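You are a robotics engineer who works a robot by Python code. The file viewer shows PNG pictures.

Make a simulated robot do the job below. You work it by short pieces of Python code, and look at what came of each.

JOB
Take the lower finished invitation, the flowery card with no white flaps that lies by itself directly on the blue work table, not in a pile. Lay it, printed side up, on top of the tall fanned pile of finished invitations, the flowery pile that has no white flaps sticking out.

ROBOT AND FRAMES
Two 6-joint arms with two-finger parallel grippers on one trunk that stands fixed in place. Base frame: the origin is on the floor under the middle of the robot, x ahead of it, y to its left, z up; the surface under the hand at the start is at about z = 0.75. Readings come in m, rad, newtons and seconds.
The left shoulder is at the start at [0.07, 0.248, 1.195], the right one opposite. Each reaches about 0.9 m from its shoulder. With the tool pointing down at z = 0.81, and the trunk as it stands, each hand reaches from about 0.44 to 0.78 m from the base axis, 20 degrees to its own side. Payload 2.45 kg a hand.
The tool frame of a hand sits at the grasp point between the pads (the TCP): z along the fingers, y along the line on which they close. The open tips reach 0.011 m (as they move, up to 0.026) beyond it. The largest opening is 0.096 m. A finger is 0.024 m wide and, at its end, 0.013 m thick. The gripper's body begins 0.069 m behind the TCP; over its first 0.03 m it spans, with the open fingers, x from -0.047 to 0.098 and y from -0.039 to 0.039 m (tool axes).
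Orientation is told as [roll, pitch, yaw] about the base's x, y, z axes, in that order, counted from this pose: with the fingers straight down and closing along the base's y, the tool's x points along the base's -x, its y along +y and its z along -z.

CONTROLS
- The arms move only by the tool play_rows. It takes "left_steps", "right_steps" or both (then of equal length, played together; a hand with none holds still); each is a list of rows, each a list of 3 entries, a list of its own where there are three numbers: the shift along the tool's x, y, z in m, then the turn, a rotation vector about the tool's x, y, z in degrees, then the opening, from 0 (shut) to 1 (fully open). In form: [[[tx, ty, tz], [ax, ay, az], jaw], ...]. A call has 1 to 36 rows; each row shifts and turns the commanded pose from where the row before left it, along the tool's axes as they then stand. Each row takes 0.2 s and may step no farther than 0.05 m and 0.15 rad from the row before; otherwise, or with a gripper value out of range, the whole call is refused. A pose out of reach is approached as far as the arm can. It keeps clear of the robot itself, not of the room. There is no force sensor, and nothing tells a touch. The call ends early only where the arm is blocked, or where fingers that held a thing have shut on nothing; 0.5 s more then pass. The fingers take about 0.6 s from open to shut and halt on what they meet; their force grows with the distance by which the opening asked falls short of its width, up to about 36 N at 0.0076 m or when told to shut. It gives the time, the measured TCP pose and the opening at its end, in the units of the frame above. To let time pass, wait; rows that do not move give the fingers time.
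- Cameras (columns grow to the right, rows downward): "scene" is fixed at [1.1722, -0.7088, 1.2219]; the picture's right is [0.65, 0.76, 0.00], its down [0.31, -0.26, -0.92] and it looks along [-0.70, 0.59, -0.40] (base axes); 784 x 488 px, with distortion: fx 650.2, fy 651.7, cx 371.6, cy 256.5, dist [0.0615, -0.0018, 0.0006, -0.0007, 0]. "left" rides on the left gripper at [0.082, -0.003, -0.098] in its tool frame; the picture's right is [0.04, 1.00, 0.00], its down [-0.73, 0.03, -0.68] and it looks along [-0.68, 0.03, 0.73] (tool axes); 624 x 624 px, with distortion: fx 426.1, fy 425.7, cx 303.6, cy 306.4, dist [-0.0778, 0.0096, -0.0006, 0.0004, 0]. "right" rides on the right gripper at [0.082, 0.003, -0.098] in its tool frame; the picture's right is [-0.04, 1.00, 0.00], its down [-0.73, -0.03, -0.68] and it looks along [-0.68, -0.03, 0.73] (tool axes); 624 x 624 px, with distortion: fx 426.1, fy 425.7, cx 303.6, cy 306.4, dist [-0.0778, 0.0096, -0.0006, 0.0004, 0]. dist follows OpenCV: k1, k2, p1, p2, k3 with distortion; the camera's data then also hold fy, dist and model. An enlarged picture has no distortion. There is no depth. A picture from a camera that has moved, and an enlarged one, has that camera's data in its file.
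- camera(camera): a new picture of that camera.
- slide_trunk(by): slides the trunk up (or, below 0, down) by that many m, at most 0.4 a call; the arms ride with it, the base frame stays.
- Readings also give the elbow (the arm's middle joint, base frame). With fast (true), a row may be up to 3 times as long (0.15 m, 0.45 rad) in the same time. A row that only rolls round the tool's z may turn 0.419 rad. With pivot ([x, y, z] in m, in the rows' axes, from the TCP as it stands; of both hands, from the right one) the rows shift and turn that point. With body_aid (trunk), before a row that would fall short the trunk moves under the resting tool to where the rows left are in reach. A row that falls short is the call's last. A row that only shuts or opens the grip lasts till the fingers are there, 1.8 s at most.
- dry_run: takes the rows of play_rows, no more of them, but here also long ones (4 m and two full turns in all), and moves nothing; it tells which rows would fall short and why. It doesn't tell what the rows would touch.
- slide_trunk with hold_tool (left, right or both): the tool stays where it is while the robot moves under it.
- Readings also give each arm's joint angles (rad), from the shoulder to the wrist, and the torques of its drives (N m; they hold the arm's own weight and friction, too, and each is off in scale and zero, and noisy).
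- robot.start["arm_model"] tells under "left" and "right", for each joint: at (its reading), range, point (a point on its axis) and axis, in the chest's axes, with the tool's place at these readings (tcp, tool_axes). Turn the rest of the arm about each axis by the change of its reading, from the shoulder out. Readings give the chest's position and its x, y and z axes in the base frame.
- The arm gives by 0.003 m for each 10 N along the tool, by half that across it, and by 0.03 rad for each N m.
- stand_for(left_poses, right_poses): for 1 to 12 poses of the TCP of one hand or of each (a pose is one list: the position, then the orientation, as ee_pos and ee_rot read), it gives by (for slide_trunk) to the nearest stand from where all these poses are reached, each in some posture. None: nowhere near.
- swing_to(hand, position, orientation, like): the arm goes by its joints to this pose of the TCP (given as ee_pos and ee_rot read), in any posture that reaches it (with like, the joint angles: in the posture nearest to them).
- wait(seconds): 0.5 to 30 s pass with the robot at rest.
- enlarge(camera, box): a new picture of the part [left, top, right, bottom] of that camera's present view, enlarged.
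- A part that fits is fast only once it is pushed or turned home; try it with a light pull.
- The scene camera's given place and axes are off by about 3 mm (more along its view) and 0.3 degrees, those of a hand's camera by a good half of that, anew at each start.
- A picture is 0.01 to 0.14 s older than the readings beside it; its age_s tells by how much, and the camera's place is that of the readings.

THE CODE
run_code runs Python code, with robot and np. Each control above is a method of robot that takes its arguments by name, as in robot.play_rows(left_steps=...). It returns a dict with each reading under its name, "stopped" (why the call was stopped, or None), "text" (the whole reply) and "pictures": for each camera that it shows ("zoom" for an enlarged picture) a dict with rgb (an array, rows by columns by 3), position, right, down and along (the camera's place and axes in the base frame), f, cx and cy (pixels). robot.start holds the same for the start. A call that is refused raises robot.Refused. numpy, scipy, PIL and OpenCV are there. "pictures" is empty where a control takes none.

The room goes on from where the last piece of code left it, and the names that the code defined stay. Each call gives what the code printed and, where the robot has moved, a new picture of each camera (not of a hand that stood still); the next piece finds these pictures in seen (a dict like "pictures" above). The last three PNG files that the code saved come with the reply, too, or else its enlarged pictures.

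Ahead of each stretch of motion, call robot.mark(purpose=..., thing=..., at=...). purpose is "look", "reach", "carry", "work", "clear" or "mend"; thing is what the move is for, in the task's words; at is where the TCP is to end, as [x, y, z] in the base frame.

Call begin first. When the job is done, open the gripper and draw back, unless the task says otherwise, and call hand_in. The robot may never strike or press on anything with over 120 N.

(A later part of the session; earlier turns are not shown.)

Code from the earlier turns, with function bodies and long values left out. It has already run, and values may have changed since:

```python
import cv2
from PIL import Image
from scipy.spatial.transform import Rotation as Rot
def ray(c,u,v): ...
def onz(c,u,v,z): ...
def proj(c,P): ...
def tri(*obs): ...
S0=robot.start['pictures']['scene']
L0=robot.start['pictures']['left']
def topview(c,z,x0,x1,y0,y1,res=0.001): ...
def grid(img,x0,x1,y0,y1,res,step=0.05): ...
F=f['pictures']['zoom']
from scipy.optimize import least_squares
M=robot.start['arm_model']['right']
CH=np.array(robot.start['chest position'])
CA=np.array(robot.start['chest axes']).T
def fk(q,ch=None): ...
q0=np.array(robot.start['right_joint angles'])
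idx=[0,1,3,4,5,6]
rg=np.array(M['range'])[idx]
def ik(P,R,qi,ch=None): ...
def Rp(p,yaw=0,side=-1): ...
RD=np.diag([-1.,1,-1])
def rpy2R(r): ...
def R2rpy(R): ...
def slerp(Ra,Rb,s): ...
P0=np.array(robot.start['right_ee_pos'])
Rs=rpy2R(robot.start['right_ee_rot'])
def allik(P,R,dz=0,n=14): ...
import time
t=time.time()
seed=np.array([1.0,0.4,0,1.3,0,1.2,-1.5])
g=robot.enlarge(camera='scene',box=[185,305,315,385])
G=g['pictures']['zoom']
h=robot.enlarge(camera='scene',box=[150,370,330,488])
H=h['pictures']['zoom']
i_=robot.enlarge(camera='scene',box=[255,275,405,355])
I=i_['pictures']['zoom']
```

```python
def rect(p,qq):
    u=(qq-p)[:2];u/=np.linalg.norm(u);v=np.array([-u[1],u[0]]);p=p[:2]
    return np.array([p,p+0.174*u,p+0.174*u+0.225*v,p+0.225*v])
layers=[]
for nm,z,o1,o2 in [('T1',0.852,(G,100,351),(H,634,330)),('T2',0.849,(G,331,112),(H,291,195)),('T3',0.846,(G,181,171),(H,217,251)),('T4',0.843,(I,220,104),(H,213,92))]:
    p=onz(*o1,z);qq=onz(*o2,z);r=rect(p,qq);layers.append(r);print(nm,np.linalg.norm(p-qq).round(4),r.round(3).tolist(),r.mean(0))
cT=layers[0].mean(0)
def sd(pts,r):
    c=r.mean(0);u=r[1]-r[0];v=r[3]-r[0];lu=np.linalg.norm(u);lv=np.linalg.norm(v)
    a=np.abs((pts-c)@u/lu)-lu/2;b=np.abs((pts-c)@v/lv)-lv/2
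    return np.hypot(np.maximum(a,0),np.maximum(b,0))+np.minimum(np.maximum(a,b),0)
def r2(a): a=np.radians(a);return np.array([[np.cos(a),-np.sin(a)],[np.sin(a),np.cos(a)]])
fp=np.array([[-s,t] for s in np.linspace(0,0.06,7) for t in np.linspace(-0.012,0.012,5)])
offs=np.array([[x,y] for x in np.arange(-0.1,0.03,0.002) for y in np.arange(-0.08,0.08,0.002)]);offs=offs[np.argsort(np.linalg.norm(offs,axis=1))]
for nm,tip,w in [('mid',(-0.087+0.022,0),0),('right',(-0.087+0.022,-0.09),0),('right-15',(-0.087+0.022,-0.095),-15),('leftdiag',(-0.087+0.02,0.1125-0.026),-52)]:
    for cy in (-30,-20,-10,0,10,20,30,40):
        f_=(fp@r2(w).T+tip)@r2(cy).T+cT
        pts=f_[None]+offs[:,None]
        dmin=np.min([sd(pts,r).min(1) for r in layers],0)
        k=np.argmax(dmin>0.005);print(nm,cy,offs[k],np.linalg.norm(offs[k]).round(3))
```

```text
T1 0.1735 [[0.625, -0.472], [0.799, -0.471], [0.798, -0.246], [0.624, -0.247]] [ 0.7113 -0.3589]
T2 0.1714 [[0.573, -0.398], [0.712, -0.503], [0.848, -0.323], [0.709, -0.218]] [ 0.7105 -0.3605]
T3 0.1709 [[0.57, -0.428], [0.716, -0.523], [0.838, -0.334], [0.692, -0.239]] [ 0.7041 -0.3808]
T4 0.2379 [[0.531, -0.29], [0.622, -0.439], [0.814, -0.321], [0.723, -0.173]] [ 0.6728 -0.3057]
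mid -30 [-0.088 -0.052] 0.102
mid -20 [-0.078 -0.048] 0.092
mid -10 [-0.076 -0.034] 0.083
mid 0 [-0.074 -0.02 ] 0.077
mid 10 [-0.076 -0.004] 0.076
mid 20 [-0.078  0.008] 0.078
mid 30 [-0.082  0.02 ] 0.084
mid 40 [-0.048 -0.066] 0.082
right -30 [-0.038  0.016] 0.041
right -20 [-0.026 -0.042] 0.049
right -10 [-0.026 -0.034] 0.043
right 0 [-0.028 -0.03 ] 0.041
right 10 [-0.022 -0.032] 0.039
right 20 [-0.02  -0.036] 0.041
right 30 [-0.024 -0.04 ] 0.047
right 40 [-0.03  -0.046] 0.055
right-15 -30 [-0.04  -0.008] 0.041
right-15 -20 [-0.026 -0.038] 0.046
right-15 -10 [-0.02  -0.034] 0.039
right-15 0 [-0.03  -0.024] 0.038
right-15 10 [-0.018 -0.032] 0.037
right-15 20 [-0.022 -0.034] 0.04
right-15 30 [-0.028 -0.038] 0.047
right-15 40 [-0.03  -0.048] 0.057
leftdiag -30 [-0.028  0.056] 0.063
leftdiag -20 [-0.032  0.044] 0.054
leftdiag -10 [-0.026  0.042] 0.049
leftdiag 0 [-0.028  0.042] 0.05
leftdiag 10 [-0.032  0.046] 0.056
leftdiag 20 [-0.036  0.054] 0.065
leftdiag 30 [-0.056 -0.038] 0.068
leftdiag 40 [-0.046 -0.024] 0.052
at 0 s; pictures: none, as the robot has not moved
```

```python
ch=CH+[0,0,0.155]
qa,e=ik(fk(q0)[0],fk(q0)[1],q0,ch);print(qa,e)
Rdr=Rp(60);tipU=np.array([0,-0.048,0.011]);tipL=np.array([0,0.048,0.011])
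Ppre=np.array([0.400,-0.45,0.753+0.075])-Rdr@tipU;print(Ppre,R2rpy(Rdr))
qb,e=ik(Ppre,Rdr,seed,ch);print(qb,e)
for s in np.linspace(0,1,11):
    p,r,pts=fk(qa+(qb-qa)*s,ch);print(round(s,1),p,p+r@[0,0.061,0.011],p+r@[0,-0.061,0.011],p+r@[0.1,0,-0.09])
poses=[list(Ppre)+list(R2rpy(Rdr)),[0.30,-0.45,0.738]+list(R2rpy(Rdr)),[0.29,-0.528,0.752]+list(R2rpy(Rp(0,-15))),[0.31,-0.528,0.80]+list(R2rpy(Rp(0,-15))),[0.38,-0.528,0.88]+list(R2rpy(Rp(0,-15))),[0.59,-0.48,0.854]+list(R2rpy(Rp(0,-10)))]
poses=[[float(x) for x in p] for p in poses]
print(robot.stand_for(right_poses=poses)['text'])
for p in poses:
    print(robot.stand_for(right_poses=[p])['text'], ik(np.array(p[:3]),rpy2R(p[3:]),seed,ch))
```

```text
[ 1.8674 -0.2804  0.      1.1062  0.1186 -0.7485  0.1826] 1.4415612190441995e-08
[ 0.3529 -0.45    0.8135] [-0.5236  0.      1.5708]
[ 1.4525  0.7369  0.      1.9167 -0.5288  0.9233 -1.8604] 7.42468310251841e-08
0.0 [ 0.6553 -0.0982  1.014 ] [ 0.6553 -0.0372  1.0031] [ 0.6553 -0.1592  1.003 ] [ 0.5548 -0.0983  1.1035]
0.1 [ 0.6543 -0.1573  0.9757] [ 0.6457 -0.0971  0.9638] [ 0.6641 -0.2177  0.9655] [ 0.5506 -0.1719  1.0601]
0.2 [ 0.643  -0.2131  0.9388] [ 0.6256 -0.1552  0.9252] [ 0.6627 -0.2713  0.9305] [ 0.5391 -0.2427  1.0189]
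0.3 [ 0.6225 -0.2642  0.9045] [ 0.5965 -0.2102  0.8886] [ 0.6518 -0.3185  0.8987] [ 0.5214 -0.3086  0.9814]
0.4 [ 0.5942 -0.3094  0.8739] [ 0.5603 -0.261   0.8553] [ 0.6323 -0.3582  0.871 ] [ 0.4987 -0.3681  0.9484]
0.5 [ 0.5596 -0.3481  0.8481] [ 0.5191 -0.3066  0.8264] [ 0.6053 -0.39    0.8483] [ 0.4719 -0.4197  0.9208]
0.6 [ 0.5206 -0.3801  0.8277] [ 0.4749 -0.3464  0.8028] [ 0.5723 -0.414   0.8315] [ 0.4422 -0.4626  0.8995]
0.7 [ 0.4788 -0.4055  0.8137] [ 0.4299 -0.3802  0.7851] [ 0.5348 -0.4308  0.8214] [ 0.4102 -0.4965  0.8852]
0.8 [ 0.4359 -0.4249  0.8064] [ 0.3857 -0.4082  0.7741] [ 0.4944 -0.4414  0.8184] [ 0.3768 -0.5218  0.8787]
0.9 [ 0.3935 -0.4393  0.8063] [ 0.344  -0.4311  0.77  ] [ 0.4527 -0.4473  0.8229] [ 0.3426 -0.5392  0.8806]
1.0 [ 0.3529 -0.45    0.8135] [ 0.3056 -0.45    0.7735] [ 0.4113 -0.45    0.8345] [ 0.3079 -0.55    0.8915]
by: None
by: 0.1 (array([ 1.4525,  0.7369,  0.    ,  1.9167, -0.5288,  0.9233, -1.8604]), np.float64(7.42468453652877e-08))
by: 0.0 (array([ 1.1484,  0.5997,  0.    ,  1.7316, -0.5453,  1.0813, -1.6733]), np.float64(4.613967275828174e-08))
by: 0.0 (array([ 0.4959,  0.3982,  0.    ,  0.949 ,  0.0653,  1.9662, -1.1967]), np.float64(7.941692786000585e-08))
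by: 0.0 (array([ 0.6614,  0.4566,  0.    ,  1.1607, -0.0338,  2.0071, -1.2301]), np.float64(0.020120215904536505))
by: 0.0 (array([ 1.0465,  0.6055,  0.    ,  1.5477, -0.3143,  2.0071, -1.4198]), np.float64(0.0214644093101478))
by: 0.0 (array([ 1.0874,  0.3645,  0.    ,  1.0868, -0.1492,  1.568 , -1.4019]), np.float64(2.098978840996058e-08))
at 0 s; pictures: scene
```

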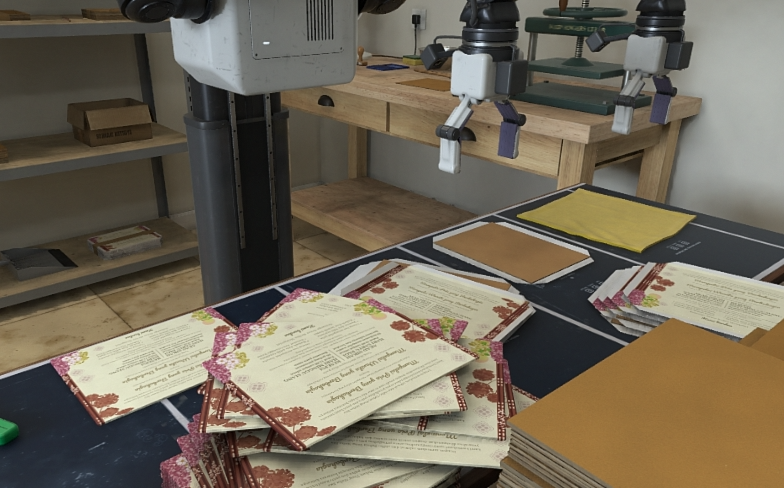

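```python
ch=CH+[0,0,0.16]
rg_true=rg.copy();rg[4]=[-2.6,2.6]
for y in (-0.53,-0.56,-0.60):
    for w in (0,-15,-30):
        print(y,w,[round(float(ik(np.array([x,y,z]),Rp(0,w),seed,ch)[0][5]),2) for x,z in [(0.29,0.752),(0.31,0.77),(0.33,0.80),(0.36,0.84),(0.39,0.88),(0.45,0.885),(0.5,0.88)]], ik(np.array([0.29,y,0.752]),Rp(0,w),seed,ch)[0].round(2))
rg[:]=rg_true
qb,e=ik(Ppre,Rdr,seed,ch)
for s in np.linspace(0,1,11):
    p,r,pts=fk(q0+(qb-q0)*s,ch);print(round(s,1),p,p+r@[0,0.061,0.011],p+r@[0,-0.061,0.011],p+r@[0.1,0,-0.09])
```

```text
-0.53 0 [1.93, 1.98, 2.04, 2.06, 2.03, 1.9, 1.78] [ 0.38  0.46  0.    0.71 -0.18  1.93 -1.2 ]
-0.53 -15 [1.94, 1.98, 2.03, 2.06, 2.06, 1.92, 1.79] [ 0.47  0.39  0.    0.91  0.07  1.94 -1.19]
-0.53 -30 [1.9, 1.93, 1.98, 2.02, 2.03, 1.9, 1.76] [ 0.55  0.32  0.    1.02  0.36  1.9  -1.16]
-0.56 0 [1.84, 1.91, 1.98, 2.01, 1.99, 1.86, 1.74] [ 0.3   0.49  0.    0.53 -0.14  1.84 -1.14]
-0.56 -15 [1.88, 1.92, 1.98, 2.01, 2.01, 1.87, 1.74] [ 0.43  0.43  0.    0.81  0.07  1.88 -1.16]
-0.56 -30 [1.84, 1.88, 1.93, 1.97, 1.99, 1.85, 1.72] [ 0.53  0.37  0.    0.95  0.33  1.84 -1.15]
-0.6 0 [1.64, 1.76, 1.9, 1.95, 1.93, 1.8, 1.68] [ 0.12  0.53  0.    0.18 -0.06  1.64 -1.05]
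-0.6 -15 [1.76, 1.83, 1.9, 1.94, 1.94, 1.81, 1.67] [ 0.35  0.48  0.    0.62  0.08  1.76 -1.11]
-0.6 -30 [1.76, 1.8, 1.86, 1.9, 1.92, 1.78, 1.65] [ 0.48  0.42  0.    0.83  0.3   1.76 -1.12]
0.0 [ 0.6553 -0.0982  1.174 ] [ 0.6553 -0.0372  1.1631] [ 0.6553 -0.1592  1.163 ] [ 0.5548 -0.0983  1.2635]
0.1 [ 0.6649 -0.1531  1.1197] [ 0.6566 -0.0928  1.1083] [ 0.6745 -0.2134  1.1091] [ 0.561  -0.168   1.2039]
0.2 [ 0.6624 -0.2059  1.0646] [ 0.6454 -0.1478  1.0517] [ 0.6817 -0.2642  1.0556] [ 0.5581 -0.2358  1.1442]
0.3 [ 0.6484 -0.2551  1.0109] [ 0.6228 -0.2007  0.9957] [ 0.6772 -0.3096  1.0044] [ 0.5466 -0.2998  1.0868]
0.4 [ 0.6238 -0.2995  0.9605] [ 0.5904 -0.2505  0.9424] [ 0.6614 -0.3486  0.957 ] [ 0.5274 -0.3583  1.0337]
0.5 [ 0.5902 -0.3381  0.9153] [ 0.5501 -0.2959  0.894 ] [ 0.6356 -0.3804  0.9152] [ 0.5016 -0.4099  0.9867]
0.6 [ 0.5494 -0.3708  0.8769] [ 0.5041 -0.3365  0.8521] [ 0.6009 -0.405   0.8806] [ 0.4701 -0.4535  0.9473]
0.7 [ 0.5033 -0.3975  0.8467] [ 0.4546 -0.3717  0.8182] [ 0.5592 -0.4231  0.8544] [ 0.434  -0.4889  0.917 ]
0.8 [ 0.4539 -0.4189  0.8256] [ 0.4039 -0.4019  0.7932] [ 0.5123 -0.4357  0.8377] [ 0.3943 -0.5162  0.897 ]
0.9 [ 0.4032 -0.436   0.8145] [ 0.3537 -0.4276  0.7781] [ 0.4623 -0.4442  0.8311] [ 0.352  -0.5362  0.8883]
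1.0 [ 0.3529 -0.45    0.8135] [ 0.3056 -0.45    0.7735] [ 0.4113 -0.45    0.8345] [ 0.3079 -0.55    0.8915]
at 0 s; pictures: none, as the robot has not moved
```

```python
k_=robot.enlarge(camera='left',box=[0,420,130,530])
Pc=np.array([0.400,-0.45,0.753])-Rdr@tipU
robot.mark(purpose='reach',thing='the lower finished invitation',at=[float(x) for x in Pc])
r=robot.slide_trunk(by=0.16,hold_tool='right');print(r['text'])
def state(r): return np.array(r['right_ee_pos']),rpy2R(r['right_ee_rot']),np.array(r['right_joint angles'])
def rows_from(P,R,poses):
    rows=[]
    for Pn,Rn,j in poses:
        rows.append([[float(x) for x in R.T@(Pn-P)],[float(x) for x in np.degrees(Rot.from_matrix(R.T@Rn).as_rotvec())],float(j)]);P,R=Pn,Rn
    return rows
def lim(rows): return max(np.linalg.norm(x[0]) for x in rows),np.radians(max(np.linalg.norm(x[1]) for x in rows))
def ease(s): return s*s*(3-2*s)
```

```text
time_s: 3.1
left_ee_pos: [0.68, 0.2498, 1.1694]
left_ee_rot: [-0.001, 0.001, 0.001]
left_gripper_width: 0.096
left_joint angles: [2.149, 0.0, 0.0, 1.196, 0.0, -0.949, 0.0]
left_joint torques: [26.86, -2.06, 0.76, -7.1, -0.26, -0.14, 0.03]
left_elbow: [0.3994, 0.2488, 1.5348]
right_ee_pos: [0.6619, -0.096, 1.0089]
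right_ee_rot: [-0.001, 0.001, 0.001]
right_gripper_width: 0.0964
right_joint angles: [1.854, -0.279, 0.0, 1.096, 0.112, -0.747, 0.188]
right_joint torques: [22.84, 1.43, 0.33, -2.2, 0.81, 0.08, -0.06]
right_elbow: [0.4227, -0.1434, 1.4246]
trunk travel left (down, up): [-0.839, 0.001]
chest position: [0.0066, 0.0008, 1.3536]
chest axes: [[1.0, 0.0, -0.0051], [0.0, 1.0, -0.0006], [0.0051, 0.0006, 1.0]]
at 3 s; pictures: scene, left, 021_zoom.png
```

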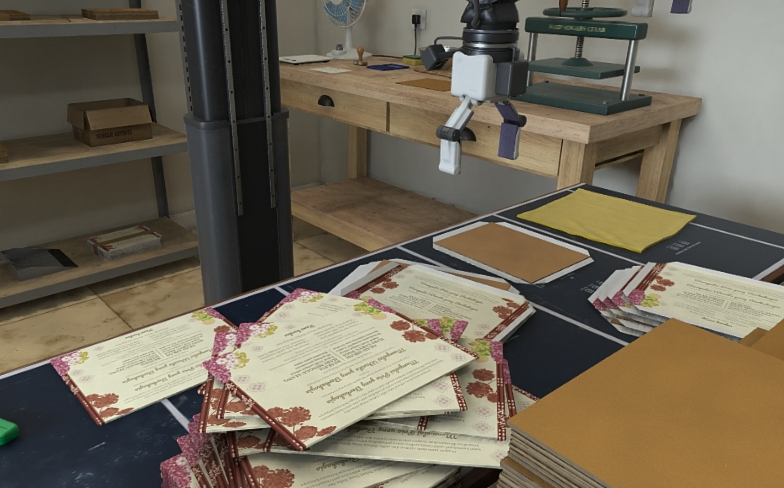

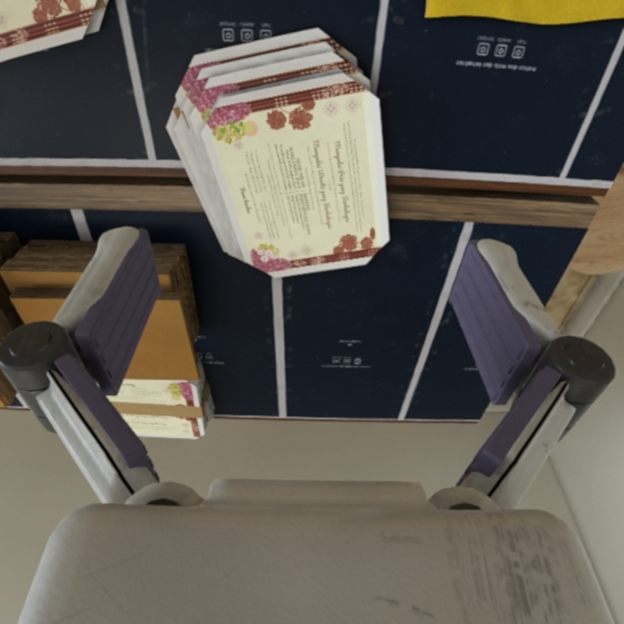

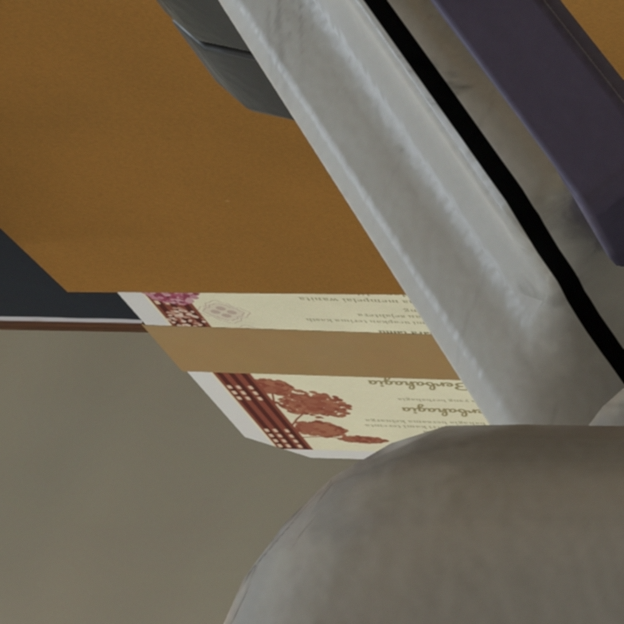

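```python
L1=seen['left']
print(tri((L0,547,92),(L1,484,49)),tri((L0,593,96),(L1,521,52)),tri((L0,199,74),(L1,229,35)))
P,R,q=state(r);ch=np.array(r['chest position'])
Ppre=np.array([0.397,-0.45,0.753+0.06])-Rdr@tipU
qb,e=ik(Ppre,Rdr,seed,ch)
pm,rm,_=fk(q,ch);dp=P-pm;dr=Rot.from_matrix(R@rm.T).as_rotvec();print(dp,dr)
def trap(s,a=0.25):
    v=1/(1-a)
    return v*s*s/(2*a) if s<a else (1-v*(1-s)**2/(2*a) if s>1-a else v*(s-a/2))
N=19;poses=[]
for k in range(1,N+1):
    s=trap(k/N);qq=q+(qb-q)*s;bump=4*s*(1-s);qq[3]+=0.24*bump;qq[0]+=0.13*bump
    p,rr,_=fk(qq,ch);p=p+dp*(1-s);rr=Rot.from_rotvec(dr*(1-s)).as_matrix()@rr
    poses.append((p,rr,1.0));print(k,p,p+rr@[0,0.061,0.011],p+rr@[0,-0.061,0.011],qq.round(2))
rows=rows_from(P,R,poses);print(lim(rows))
print(robot.dry_run(right_steps=rows)['text'])
more=[(Pc,Rdr,1),(Pc+[-0.052,0,0],Rdr,1),(np.array([0.29,-0.49,0.75]),Rp(30,-10),0.7),(np.array([0.29,-0.528,0.752]),Rp(0,-20),0.4),(np.array([0.31,-0.55,0.78]),Rp(2,-20),0),(np.array([0.37,-0.58,0.86]),Rp(4,-18),0),(np.array([0.45,-0.55,0.89]),Rp(2,-14),0),(np.array([0.59,-0.48,0.855]),Rp(0,-10),0)]
print(robot.dry_run(right_steps=rows_from(P,R,poses+more))['text'])
```

```text
(array([0.6851, 0.4438, 0.7543]), [np.float64(0.00023446249330142302), np.float64(0.00023446249330147834)]) (array([0.6868, 0.4899, 0.7445]), [np.float64(0.0001684244454914392), np.float64(0.0001684244454911771)]) (array([0.6855, 0.1712, 0.7558]), [np.float64(0.00038458217963994133), np.float64(0.00038458217963990285)])
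[ 0.0047  0.0019 -0.003 ] [-0.0011  0.0049  0.0026]
1 [ 0.6606 -0.1012  1.0065] [ 0.66   -0.0402  0.9953] [ 0.6613 -0.1622  0.9957] [ 1.85 -0.27  0.    1.11  0.11 -0.73  0.17]
2 [ 0.6565 -0.1163  0.9993] [ 0.6539 -0.0554  0.9877] [ 0.6592 -0.1773  0.9889] [ 1.86 -0.25  0.    1.15  0.09 -0.7   0.13]
3 [ 0.6485 -0.1402  0.9876] [ 0.6427 -0.0797  0.9754] [ 0.6545 -0.2011  0.9777] [ 1.86 -0.21  0.    1.21  0.07 -0.63  0.06]
4 [ 0.6353 -0.1711  0.9717] [ 0.6247 -0.1114  0.959 ] [ 0.6462 -0.2314  0.9623] [ 1.85 -0.16  0.    1.29  0.04 -0.55 -0.05]
5 [ 0.6158 -0.2061  0.9522] [ 0.5991 -0.1479  0.9391] [ 0.6332 -0.2649  0.9433] [ 1.85 -0.1   0.    1.38 -0.01 -0.43 -0.18]
6 [ 0.593  -0.2379  0.9326] [ 0.5697 -0.182   0.9193] [ 0.6172 -0.2943  0.924 ] [ 1.83 -0.03  0.    1.47 -0.05 -0.32 -0.32]
7 [ 0.5689 -0.2648  0.9141] [ 0.5393 -0.212   0.9006] [ 0.5998 -0.3178  0.9056] [ 1.82  0.04  0.    1.56 -0.1  -0.2  -0.46]
8 [ 0.5445 -0.2873  0.8967] [ 0.5092 -0.2383  0.8828] [ 0.5816 -0.3363  0.8887] [ 1.79  0.11  0.    1.63 -0.14 -0.08 -0.6 ]
9 [ 0.5203 -0.3065  0.8804] [ 0.4799 -0.2618  0.8657] [ 0.5632 -0.3506  0.8733] [ 1.77  0.17  0.    1.69 -0.19  0.04 -0.74]
10 [ 0.4968 -0.3232  0.8654] [ 0.4522 -0.2834  0.8491] [ 0.5448 -0.3622  0.8599] [ 1.73  0.24  0.    1.75 -0.24  0.16 -0.88]
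11 [ 0.4742 -0.3387  0.8515] [ 0.4263 -0.3041  0.8329] [ 0.5264 -0.3722  0.8484] [ 1.7   0.31  0.    1.79 -0.28  0.28 -1.02]
12 [ 0.4524 -0.3541  0.8388] [ 0.4023 -0.3248  0.8172] [ 0.5079 -0.3818  0.8391] [ 1.65  0.38  0.    1.83 -0.33  0.4  -1.16]
13 [ 0.4312 -0.3703  0.8273] [ 0.3798 -0.3466  0.802 ] [ 0.4889 -0.3924  0.8316] [ 1.6   0.45  0.    1.85 -0.37  0.52 -1.3 ]
14 [ 0.41   -0.3884  0.8171] [ 0.3585 -0.3705  0.7876] [ 0.4692 -0.4047  0.8261] [ 1.55  0.52  0.    1.87 -0.42  0.64 -1.44]
15 [ 0.3896 -0.4079  0.8089] [ 0.3389 -0.3959  0.7753] [ 0.4492 -0.4186  0.8224] [ 1.5   0.58  0.    1.87 -0.46  0.75 -1.57]
16 [ 0.3729 -0.4251  0.8036] [ 0.3234 -0.4181  0.7669] [ 0.4322 -0.4313  0.8205] [ 1.45  0.63  0.    1.87 -0.49  0.84 -1.67]
17 [ 0.3604 -0.4385  0.8005] [ 0.312  -0.4353  0.7619] [ 0.4192 -0.4413  0.8198] [ 1.42  0.67  0.    1.87 -0.52  0.9  -1.74]
18 [ 0.3526 -0.4471  0.799 ] [ 0.305  -0.4463  0.7593] [ 0.4111 -0.4478  0.8195] [ 1.39  0.69  0.    1.87 -0.53  0.94 -1.79]
19 [ 0.3499 -0.45    0.7985] [ 0.3026 -0.45    0.7585] [ 0.4083 -0.45    0.8195] [ 1.39  0.7   0.    1.87 -0.54  0.95 -1.8 ]
(np.float64(0.04449582935950764), np.float64(0.1220094145820697))
every row is in reach
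every row is in reach
at 3 s; pictures: scene
```

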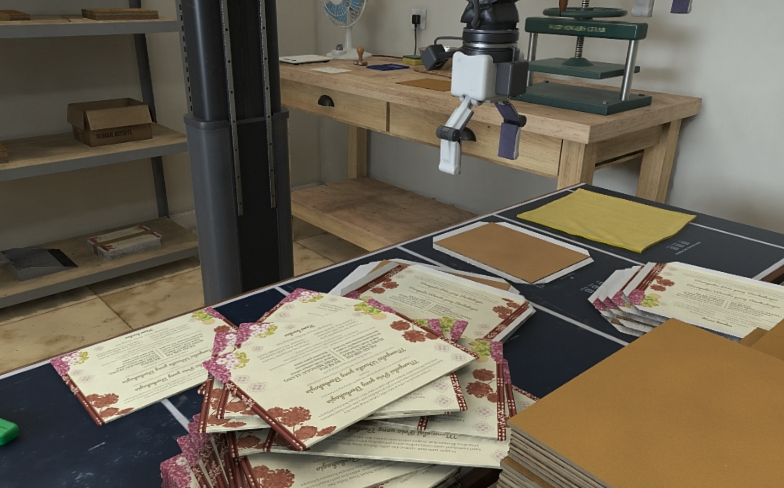

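```python
N=18;poses=[]
for k in range(1,N+1):
    s=trap(k/N);qq=q+(qb-q)*s;bump=4*s*(1-s);qq[3]+=0.30*bump;qq[0]+=0.19*bump;qq[1]+=0.03*bump
    p,rr,_=fk(qq,ch);p=p+dp*(1-s);rr=Rot.from_rotvec(dr*(1-s)).as_matrix()@rr
    poses.append((p,rr,1.0))
rows=rows_from(P,R,poses);print(lim(rows))
t_=robot.dry_run(right_steps=rows)['text'];print(t_)
if 'every row' in t_:
    r=robot.play_rows(right_steps=rows);print(r['text']);CP,CR=poses[-1][:2]
```

```text
(np.float64(0.04770861404093295), np.float64(0.13233608449426248))
every row is in reach
time_s: 7.9
left_ee_pos: [0.6797, 0.2476, 1.169]
left_ee_rot: [0.001, 0.001, 0.001]
left_gripper_width: 0.096
left_joint angles: [2.143, 0.0, 0.0, 1.187, 0.0, -0.955, 0.0]
left_joint torques: [26.41, -1.28, 1.25, -6.79, -0.27, -0.06, -0.02]
left_elbow: [0.404, 0.2491, 1.5328]
right_ee_pos: [0.3469, -0.4532, 0.7989]
right_ee_rot: [-0.527, -0.001, 1.565]
right_gripper_width: 0.0964
right_joint angles: [1.384, 0.709, 0.0, 1.88, -0.543, 0.972, -1.812]
right_joint torques: [12.47, 3.09, -0.1, 5.38, 0.76, 0.59, -0.03]
right_elbow: [0.3412, -0.4924, 1.2703]
right joints allow a turn about the tool's z of: [4.712, -1.047]
trunk travel left (down, up): [-0.839, 0.001]
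chest position: [0.0057, -0.0016, 1.3544]
chest axes: [[1.0, 0.0, -0.004], [0.0, 1.0, 0.0011], [0.004, -0.0011, 1.0]]
at 8 s; pictures: scene, right
```

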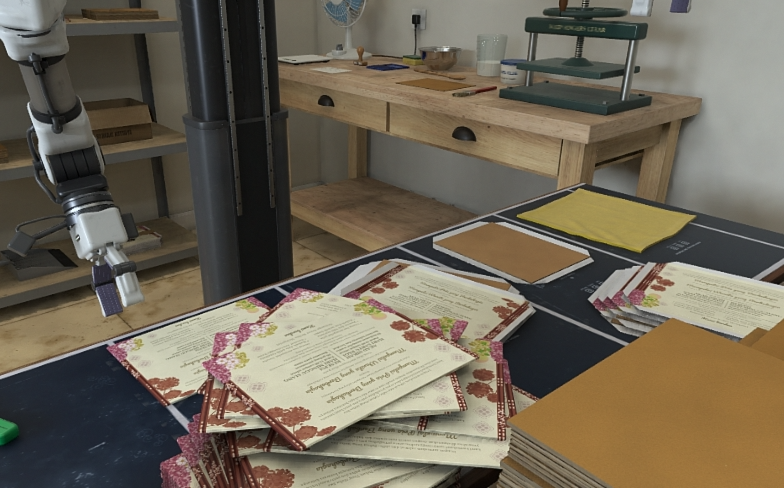

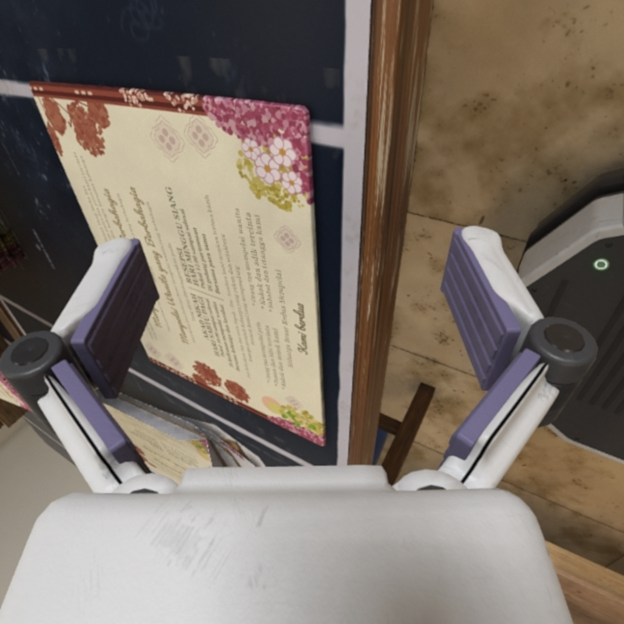

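```python
R1=seen['right'];S1=seen['scene']
A2=robot.enlarge(camera='scene',box=[80,280,290,420])['pictures']['zoom']
RA=robot.enlarge(camera='right',box=[10,0,450,260])['pictures']['zoom']
RB=robot.enlarge(camera='right',box=[240,330,400,490])['pictures']['zoom']
for uv in [(31,83),(309,107),(325,446),(152,362)]: print(uv,onz(R1,*uv,0.753))
```

```text
(31, 83) [ 0.5379 -0.4823  0.753 ]
(309, 107) [ 0.3699 -0.4866  0.753 ]
(325, 446) [ 0.366  -0.2655  0.753 ]
(152, 362) [ 0.5337 -0.2597  0.753 ]
at 8 s; pictures: 030_zoom.png, 031_zoom.png, 032_zoom.png
```

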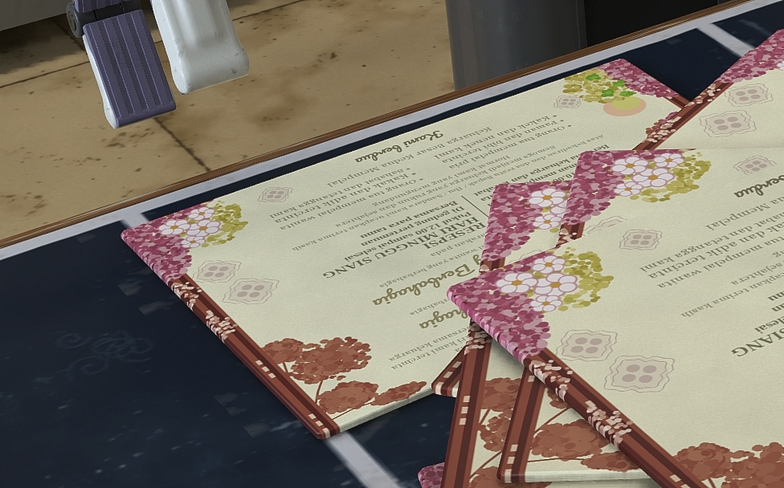

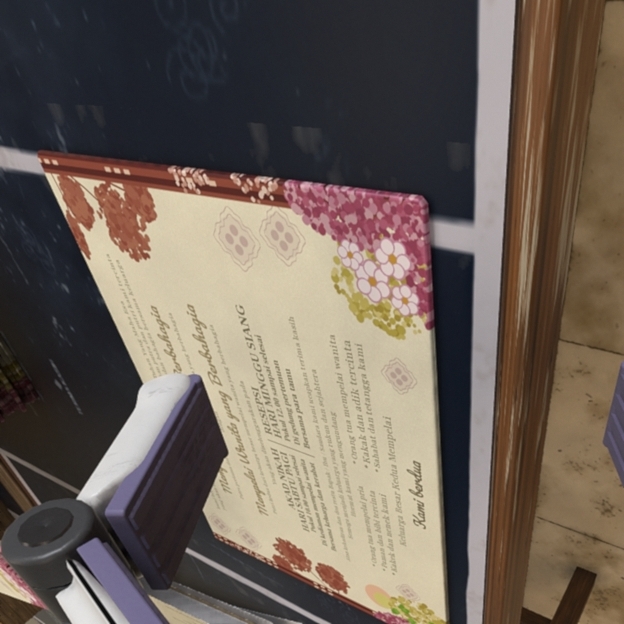

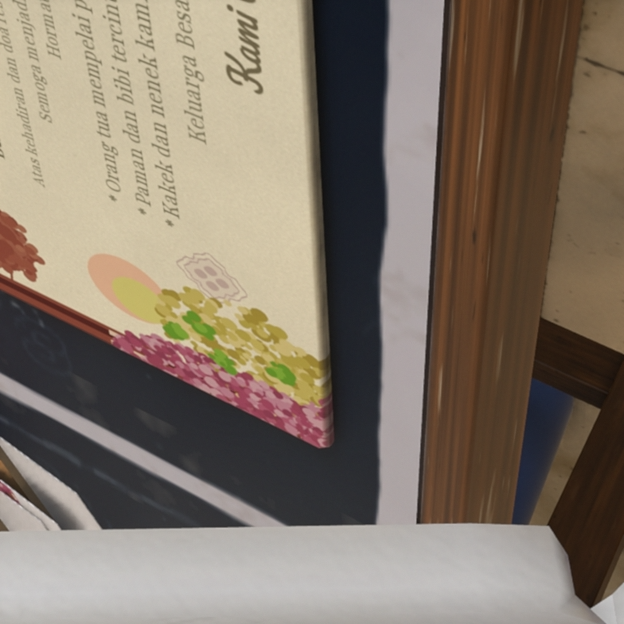

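```python
for nm,o1,o2 in [('NR',(A2,121,232),(RA,425,198)),('FR',(A2,323,436),(RA,37,152)),('NL',(A2,620,58),(RB,326,449)),('orn1',(A2,221,271),(RA,282,236)),('orn2',(A2,251,290),(RA,235,238)),('orn3',(A2,276,195),(RA,399,376)),('orn4',(A2,568,102),(RB,211,276)),('sun',(A2,624,106),(RB,127,287))]:
    X,e=tri(o1,o2);print(nm,X,np.round(e,4),onz(*o1,0.753),onz(*o2,0.753))
for o in [(RA,474,300),(RA,503,300),(RA,530,300),(RA,562,300),(RB,383,300),(RB,428,300),(RB,470,300),(RB,543,300),(A2,0,247),(A2,0,237),(A2,600,47),(A2,600,40)]: print(o[1:],onz(*o,0.75))
P,R,q=state(r)
for t in ([0.012,-0.048,0.011],[-0.012,-0.048,0.011],[0.012,0.048,0.011],[-0.012,0.048,0.011],[0.012,-0.061,0.011]):
    print(t,proj(A2,P+R@t),proj(R1,P+R@t))
T1=robot.enlarge(camera='right',box=[70,215,180,325])['pictures']['zoom']
im=T1['rgb'].copy()
for t in ([0.012,-0.048,0.011],[-0.012,-0.048,0.011],[0.012,-0.061,0.011],[0.012,-0.048,0.0]):
    cv2.circle(im,tuple(int(x) for x in proj(T1,P+R@t)),4,(0,255,0),-1)
Image.fromarray(im).save('t1.png')
T2=robot.enlarge(camera='scene',box=[60,250,190,330])['pictures']['zoom']
im=T2['rgb'].copy()
for t in ([0.012,-0.048,0.011],[-0.012,-0.048,0.011],[0.012,0.048,0.011],[-0.012,0.048,0.011],[0.012,-0.061,0.011],[-0.012,-0.061,0.011]):
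    cv2.circle(im,tuple(int(x) for x in proj(T2,P+R@t)),3,(0,255,0),-1)
Image.fromarray(im).save('t2.png')
Image.fromarray(cv2.absdiff(S1['rgb'],S0['rgb'])).save('diff.png')
```

```text
NR [ 0.3679 -0.4881  0.7579] [0.0001 0.0001] [ 0.3594 -0.4859  0.753 ] [ 0.3708 -0.4863  0.753 ]
FR [ 0.5361 -0.483   0.7548] [0.0002 0.0002] [ 0.5336 -0.4819  0.753 ] [ 0.5394 -0.4825  0.753 ]
NL [ 0.3656 -0.2668  0.7563] [0.0018 0.0018] [ 0.3568 -0.2614  0.753 ] [ 0.3669 -0.2642  0.753 ]
orn1 [ 0.419  -0.4702  0.7571] [0.0006 0.0006] [ 0.4118 -0.4674  0.753 ] [ 0.4228 -0.4689  0.753 ]
orn2 [ 0.4391 -0.4669  0.7575] [0.0004 0.0004] [ 0.4317 -0.4641  0.753 ] [ 0.4441 -0.465   0.753 ]
orn3 [ 0.3802 -0.4319  0.7576] [0.0007 0.0007] [ 0.3716 -0.4284  0.753 ] [ 0.3832 -0.4291  0.753 ]
orn4 [ 0.3867 -0.3051  0.7564] [0.0017 0.0017] [ 0.3783 -0.3     0.753 ] [ 0.3885 -0.3026  0.753 ]
sun [ 0.4053 -0.2888  0.7563] [0.0018 0.0018] [ 0.3971 -0.2835  0.753 ] [ 0.4073 -0.2862  0.753 ]
(474, 300) [ 0.3579 -0.46    0.75  ]
(503, 300) [ 0.3492 -0.4619  0.75  ]
(530, 300) [ 0.3416 -0.4635  0.75  ]
(562, 300) [ 0.3331 -0.4653  0.75  ]
(383, 300) [ 0.3578 -0.3136  0.75  ]
(428, 300) [ 0.3501 -0.319   0.75  ]
(470, 300) [ 0.3433 -0.3239  0.75  ]
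(543, 300) [ 0.3323 -0.3317  0.75  ]
(0, 247) [ 0.3349 -0.5242  0.75  ]
(0, 237) [ 0.3273 -0.5218  0.75  ]
(600, 47) [ 0.3361 -0.2598  0.75  ]
(600, 40) [ 0.33   -0.2562  0.75  ]
[0.012, -0.048, 0.011] [183.3768 110.6098] [145.0589 230.3934]
[-0.012, -0.048, 0.011] [245.7931  91.0049] [164.8764 290.0337]
[0.012, 0.048, 0.011] [123.7042 140.3106] [462.6009 220.1684]
[-0.012, 0.048, 0.011] [181.8798 121.8735] [447.707  281.9865]
[0.012, -0.061, 0.011] [192.3041 106.1664] [104.2969 232.2029]
at 8 s; pictures: t1.png, t2.png, diff.png
```

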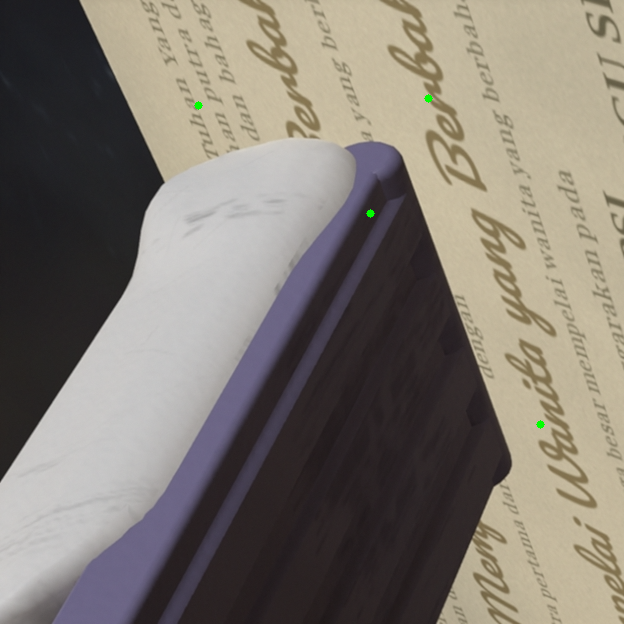

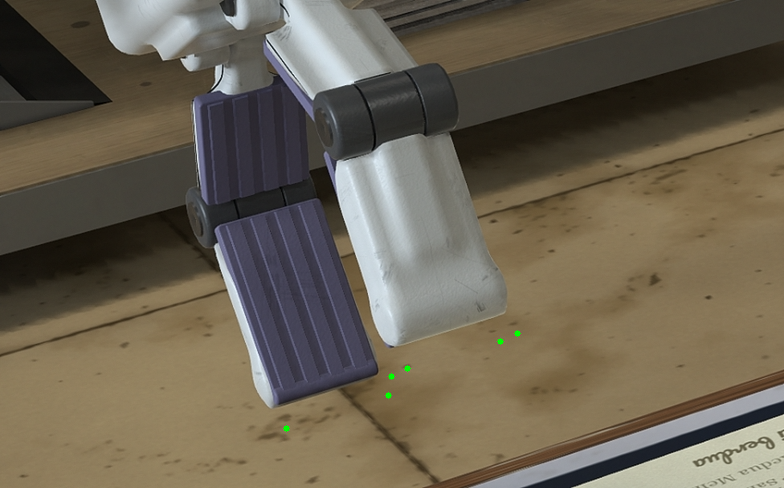

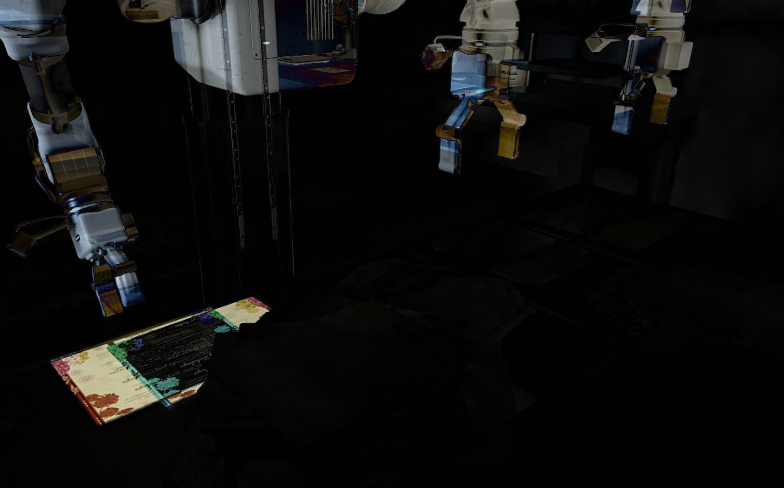

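```python
print('tipU',tri((T1,395,148),(T2,392,346)),P+R@[0.012,-0.048,0.011])
print('tipL',tri((R1,457,229),(T2,280,404)),P+R@[0.012,0.048,0.011])
print('tipL far',tri((R1,441,285),(T2,377,375)),P+R@[-0.012,0.048,0.011])
for o in [((T1,395,148),(T2,392,346)),((R1,457,229),(T2,280,404)),((R1,441,285),(T2,377,375)),((R1,30,350),(T2,324,124)),((R1,563,339),(T2,197,217)),((R1,517,331),(T2,216,228)),((R1,483,388),(T2,318,199))]:
    X,e=tri(*o);print(R.T@(X-P),np.round(e,4))
T3=robot.enlarge(camera='right',box=[425,215,605,395])['pictures']['zoom']
T4=robot.enlarge(camera='right',box=[0,225,180,405])['pictures']['zoom']
T5=robot.enlarge(camera='scene',box=[80,310,210,390])['pictures']['zoom']
```

```text
tipU (array([ 0.3918, -0.4645,  0.8186]), [np.float64(0.0011430403953470837), np.float64(0.0011430403953473153)]) [ 0.3938 -0.4655  0.8135]
tipL (array([ 0.3109, -0.4655,  0.7719]), [np.float64(9.302319404080642e-05), np.float64(9.302319404074688e-05)]) [ 0.3109 -0.465   0.7652]
tipL far (array([ 0.3119, -0.4435,  0.7718]), [np.float64(0.0005121861583121701), np.float64(0.0005121861583121196)]) [ 0.311  -0.441   0.7653]
[ 0.011  -0.0488  0.0056] [0.0011 0.0011]
[0.0126 0.0446 0.0053] [0.0001 0.0001]
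[-0.0095  0.0439  0.0059] [0.0005 0.0005]
[ 0.0131 -0.0599 -0.0413] [0.0025 0.0025]
[ 0.0151  0.0534 -0.0419] [0.001 0.001]
[ 0.0137  0.0458 -0.0376] [0.0008 0.0008]
[-0.0091  0.0444 -0.0367] [0.0017 0.0017]
at 8 s; pictures: 035_zoom.png, 036_zoom.png, 037_zoom.png
```

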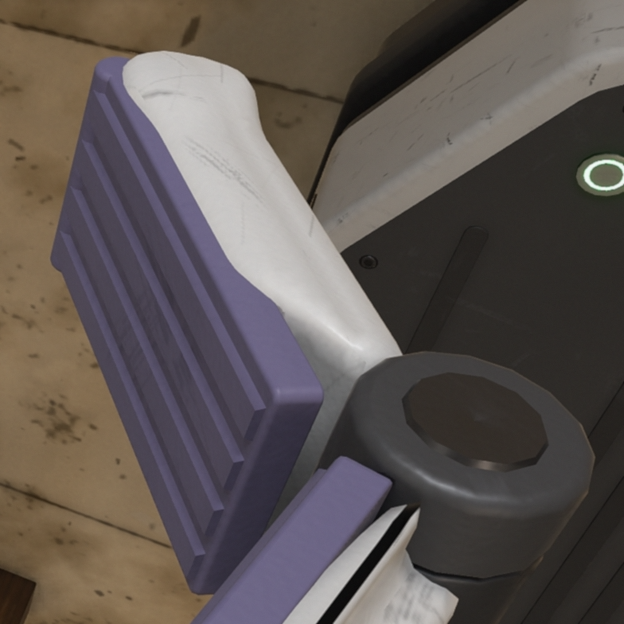

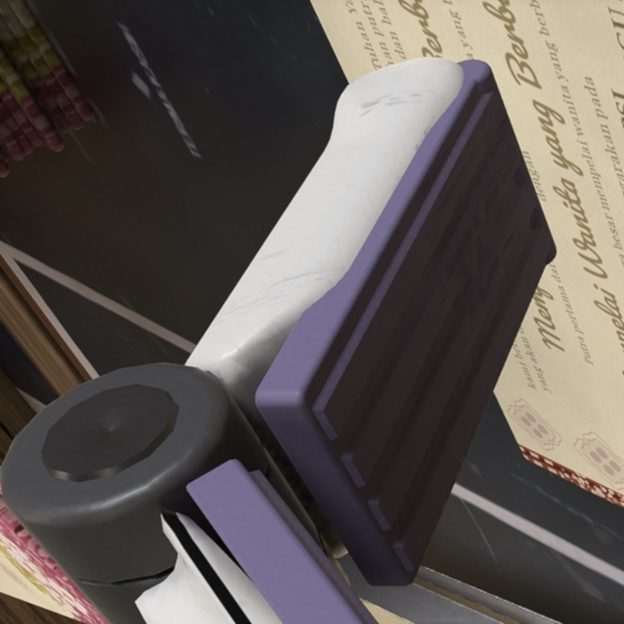

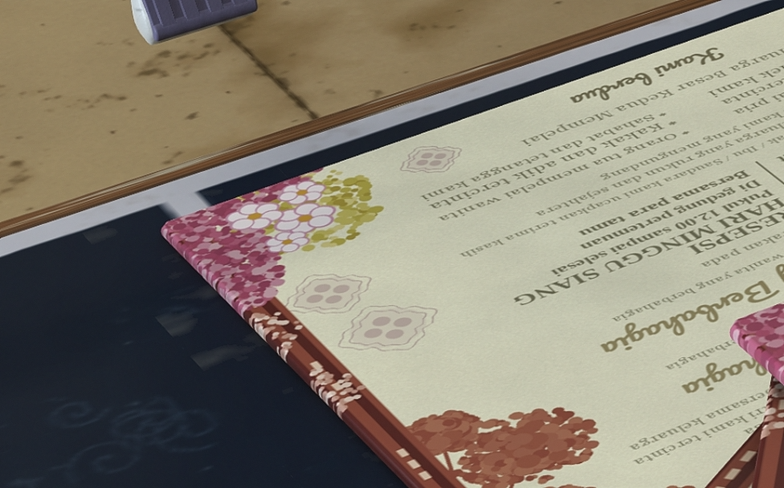

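```python
P,R,q=state(r)
Rdr=Rp(72)
Pc=np.array([0.419,-0.42,0.7522])-Rdr@tipU
print(Pc,Pc+Rdr@tipL)
robot.mark(purpose='reach',thing='the lower finished invitation',at=[float(x) for x in Pc])
def bez(pts,s):
    pts=[np.array(p,float) for p in pts]
    while len(pts)>1: pts=[a+(b-a)*s for a,b in zip(pts[:-1],pts[1:])]
    return pts[0]
Pe=Pc+[0,0,0.003]
N=7;poses=[]
for k in range(1,N+1):
    s=ease(k/N);poses.append((bez([P,Pe+[-0.004,0,0.035],Pe],s),slerp(R,Rdr,1-(1-s)**2),1.0));p,rr,_=poses[-1];print(p+rr@tipU,p+rr@tipL)
rows=rows_from(P,R,poses);print(lim(rows))
r=robot.play_rows(right_steps=rows);print(r['text'])
P,R,q=state(r);print(P-Pe,P+R@tipU,P+R@tipL)
T2=robot.enlarge(camera='scene',box=[100,300,230,380])['pictures']['zoom']
```

```text
[ 0.37   -0.42    0.7478] [ 0.3277 -0.42    0.7225]
[ 0.3963 -0.4499  0.8109] [ 0.3122 -0.4494  0.7646]
[ 0.4019 -0.4415  0.8039] [ 0.3155 -0.4412  0.762 ]
[ 0.4081 -0.4323  0.7934] [ 0.3194 -0.4321  0.7567]
[ 0.4133 -0.4252  0.781 ] [ 0.3231 -0.4251  0.7483]
[ 0.4168 -0.4213  0.7686] [ 0.3257 -0.4213  0.7382]
[ 0.4185 -0.4201  0.759 ] [ 0.3272 -0.4201  0.7293]
[ 0.419  -0.42    0.7552] [ 0.3277 -0.42    0.7255]
(np.float64(0.01336652421736369), np.float64(0.05856787971873242))
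time_s: 9.7
left_ee_pos: [0.6797, 0.2477, 1.169]
left_ee_rot: [0.001, 0.001, 0.001]
left_gripper_width: 0.096
left_joint angles: [2.145, 0.0, 0.0, 1.189, 0.0, -0.955, 0.0]
left_joint torques: [25.91, -1.56, 0.84, -7.41, -0.29, -0.12, 0.01]
left_elbow: [0.4005, 0.2493, 1.5309]
right_ee_pos: [0.3701, -0.4169, 0.7515]
right_ee_rot: [-0.313, -0.004, 1.573]
right_gripper_width: 0.0964
right_joint angles: [1.349, 0.49, 0.0, 1.724, -0.398, 0.677, -1.684]
right_joint torques: [14.19, 1.85, -0.14, 4.67, 0.8, 0.47, -0.03]
right_elbow: [0.3873, -0.4263, 1.2519]
right joints allow a turn about the tool's z of: [4.538, -1.222]
trunk travel left (down, up): [-0.839, 0.001]
chest position: [0.006, -0.0013, 1.3544]
chest axes: [[1.0, 0.0, -0.0042], [0.0, 1.0, 0.0009], [0.0042, -0.0009, 1.0]]
[0.0001 0.0031 0.0007] [ 0.4192 -0.4168  0.7558] [ 0.3278 -0.4169  0.7263]
at 10 s; pictures: scene, right, 039_zoom.png
```

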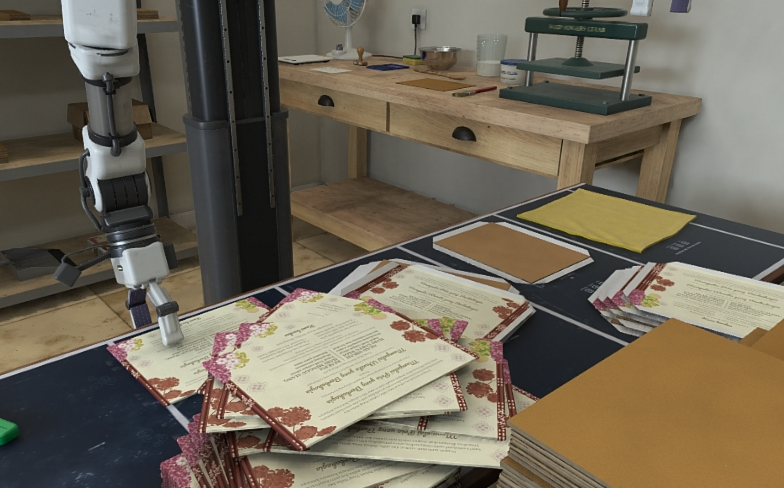

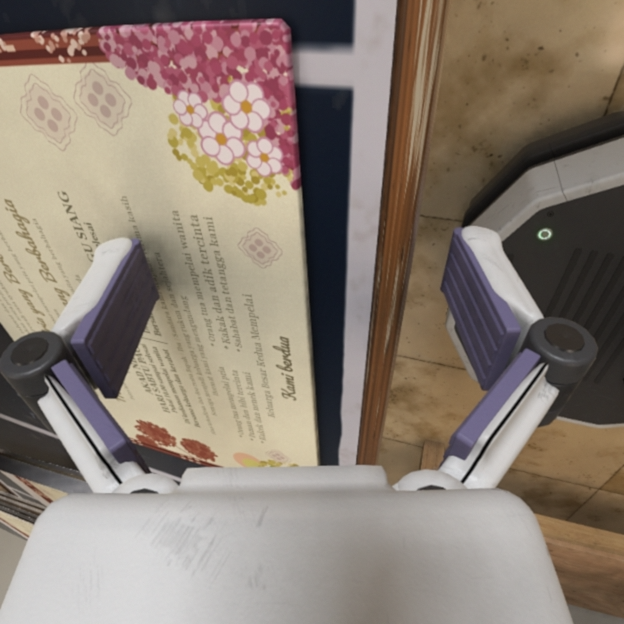

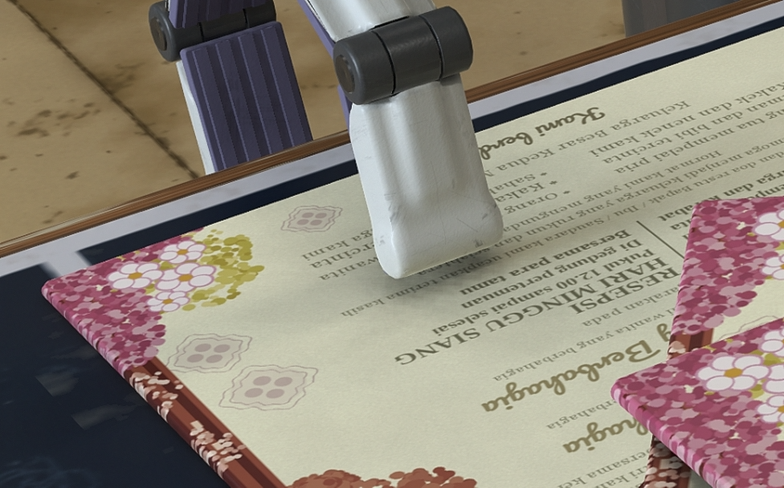

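```python
R2=seen['right']
for nm,o1,o2,o3 in [('orn1',(T2,208,352),(RA,282,236),(R2,102,100)),('orn2',(T2,268,387),(RA,235,238),(R2,48,110)),('orn3',(T2,311,218),(RA,399,376),(R2,260,247))]:
    print(nm,tri(o2,o3),tri(o1,o3))
print('tip',tri((R2,138,240),(T2,393,278)))
for o in [(R2,419,240),(R2,378,240),(R2,349,240),(R2,303,240),(R2,288,22)]: print(o[1:],onz(*o,0.754),onz(*o,0.74))
```

```text
orn1 (array([ 0.4265, -0.4673,  0.7497]), [np.float64(0.00033210181914217733), np.float64(0.0003321018191422625)]) (array([ 0.4187, -0.4708,  0.7583]), [np.float64(0.000586477975024597), np.float64(0.0005864779750247079)])
orn2 (array([ 0.4423, -0.4658,  0.7546]), [np.float64(9.310018686245523e-06), np.float64(9.310018686081032e-06)]) (array([ 0.4391, -0.4668,  0.7574]), [np.float64(5.272283993438934e-05), np.float64(5.272283993442417e-05)])
orn3 (array([ 0.3859, -0.4259,  0.7491]), [np.float64(2.237957210561156e-05), np.float64(2.2379572105556116e-05)]) (array([ 0.3812, -0.4326,  0.7588]), [np.float64(0.0006116007229275632), np.float64(0.0006116007229275128)])
tip (array([ 0.4204, -0.4302,  0.7608]), [np.float64(0.00019320615363177098), np.float64(0.00019320615363173284)])
(419, 240) [ 0.34   -0.4396  0.754 ] [ 0.3403 -0.4303  0.74  ]
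(378, 240) [ 0.3501 -0.4378  0.754 ] [ 0.3519 -0.4283  0.74  ]
(349, 240) [ 0.3576 -0.4365  0.754 ] [ 0.3606 -0.4268  0.74  ]
(303, 240) [ 0.3703 -0.4343  0.754 ] [ 0.3753 -0.4242  0.74  ]
(288, 22) [ 0.3712 -0.4856  0.754 ] [ 0.3763 -0.4835  0.74  ]
at 10 s; pictures: none, as the robot has not moved
```

```python
P,R,q=state(r);Pb=P.copy();tb=np.array(r['right_joint torques'])
robot.mark(purpose='work',thing='the lower finished invitation: slide it over the table edge',at=[float(x) for x in P+[-0.066,-0.075,-0.004]])
r=robot.play_rows(right_steps=rows_from(P,R,[(P+[0,0,-0.0035],R,1),(P+[0,0,-0.0055],R,1)]))
P,R,q=state(r);print(r['stopped'],P-Pb,r['right_ee_rot'],np.array(r['right_joint torques'])-tb,r['right_gripper_width'],P+R@tipU)
def force(q,dt,off):
    J=[]
    for i in idx:
        d=np.zeros(7);d[i]=1e-4;p1,r1,_=fk(q+d,ch);p0,r0,_=fk(q,ch);J.append((p1+r1@off-p0-r0@off)/1e-4)
    return -np.linalg.lstsq(np.array(J),dt[idx],rcond=None)[0],np.array(J)
print(force(q,np.array(r['right_joint torques'])-tb,tipU))
T2=robot.enlarge(camera='scene',box=[100,300,230,380])['pictures']['zoom']
```

```text
None [ 0.0015 -0.0013 -0.0032] [-0.315, -0.002, 1.573] [-1.03 -0.29  0.2  -0.09 -0.14 -0.37  0.04] 0.0964 [ 0.4206 -0.4181  0.7527]
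(array([-0.48  , -0.2022,  3.7927]), array([[ 0.6002, -0.    ,  0.3478],
       [-0.164 , -0.4773,  0.0391],
       [-0.4359,  0.2194, -0.0249],
       [-0.012 , -0.1733, -0.0074],
       [ 0.1905, -0.022 ,  0.1134],
       [ 0.0001, -0.048 , -0.    ]]))
at 10 s; pictures: scene, right, 042_zoom.png
```

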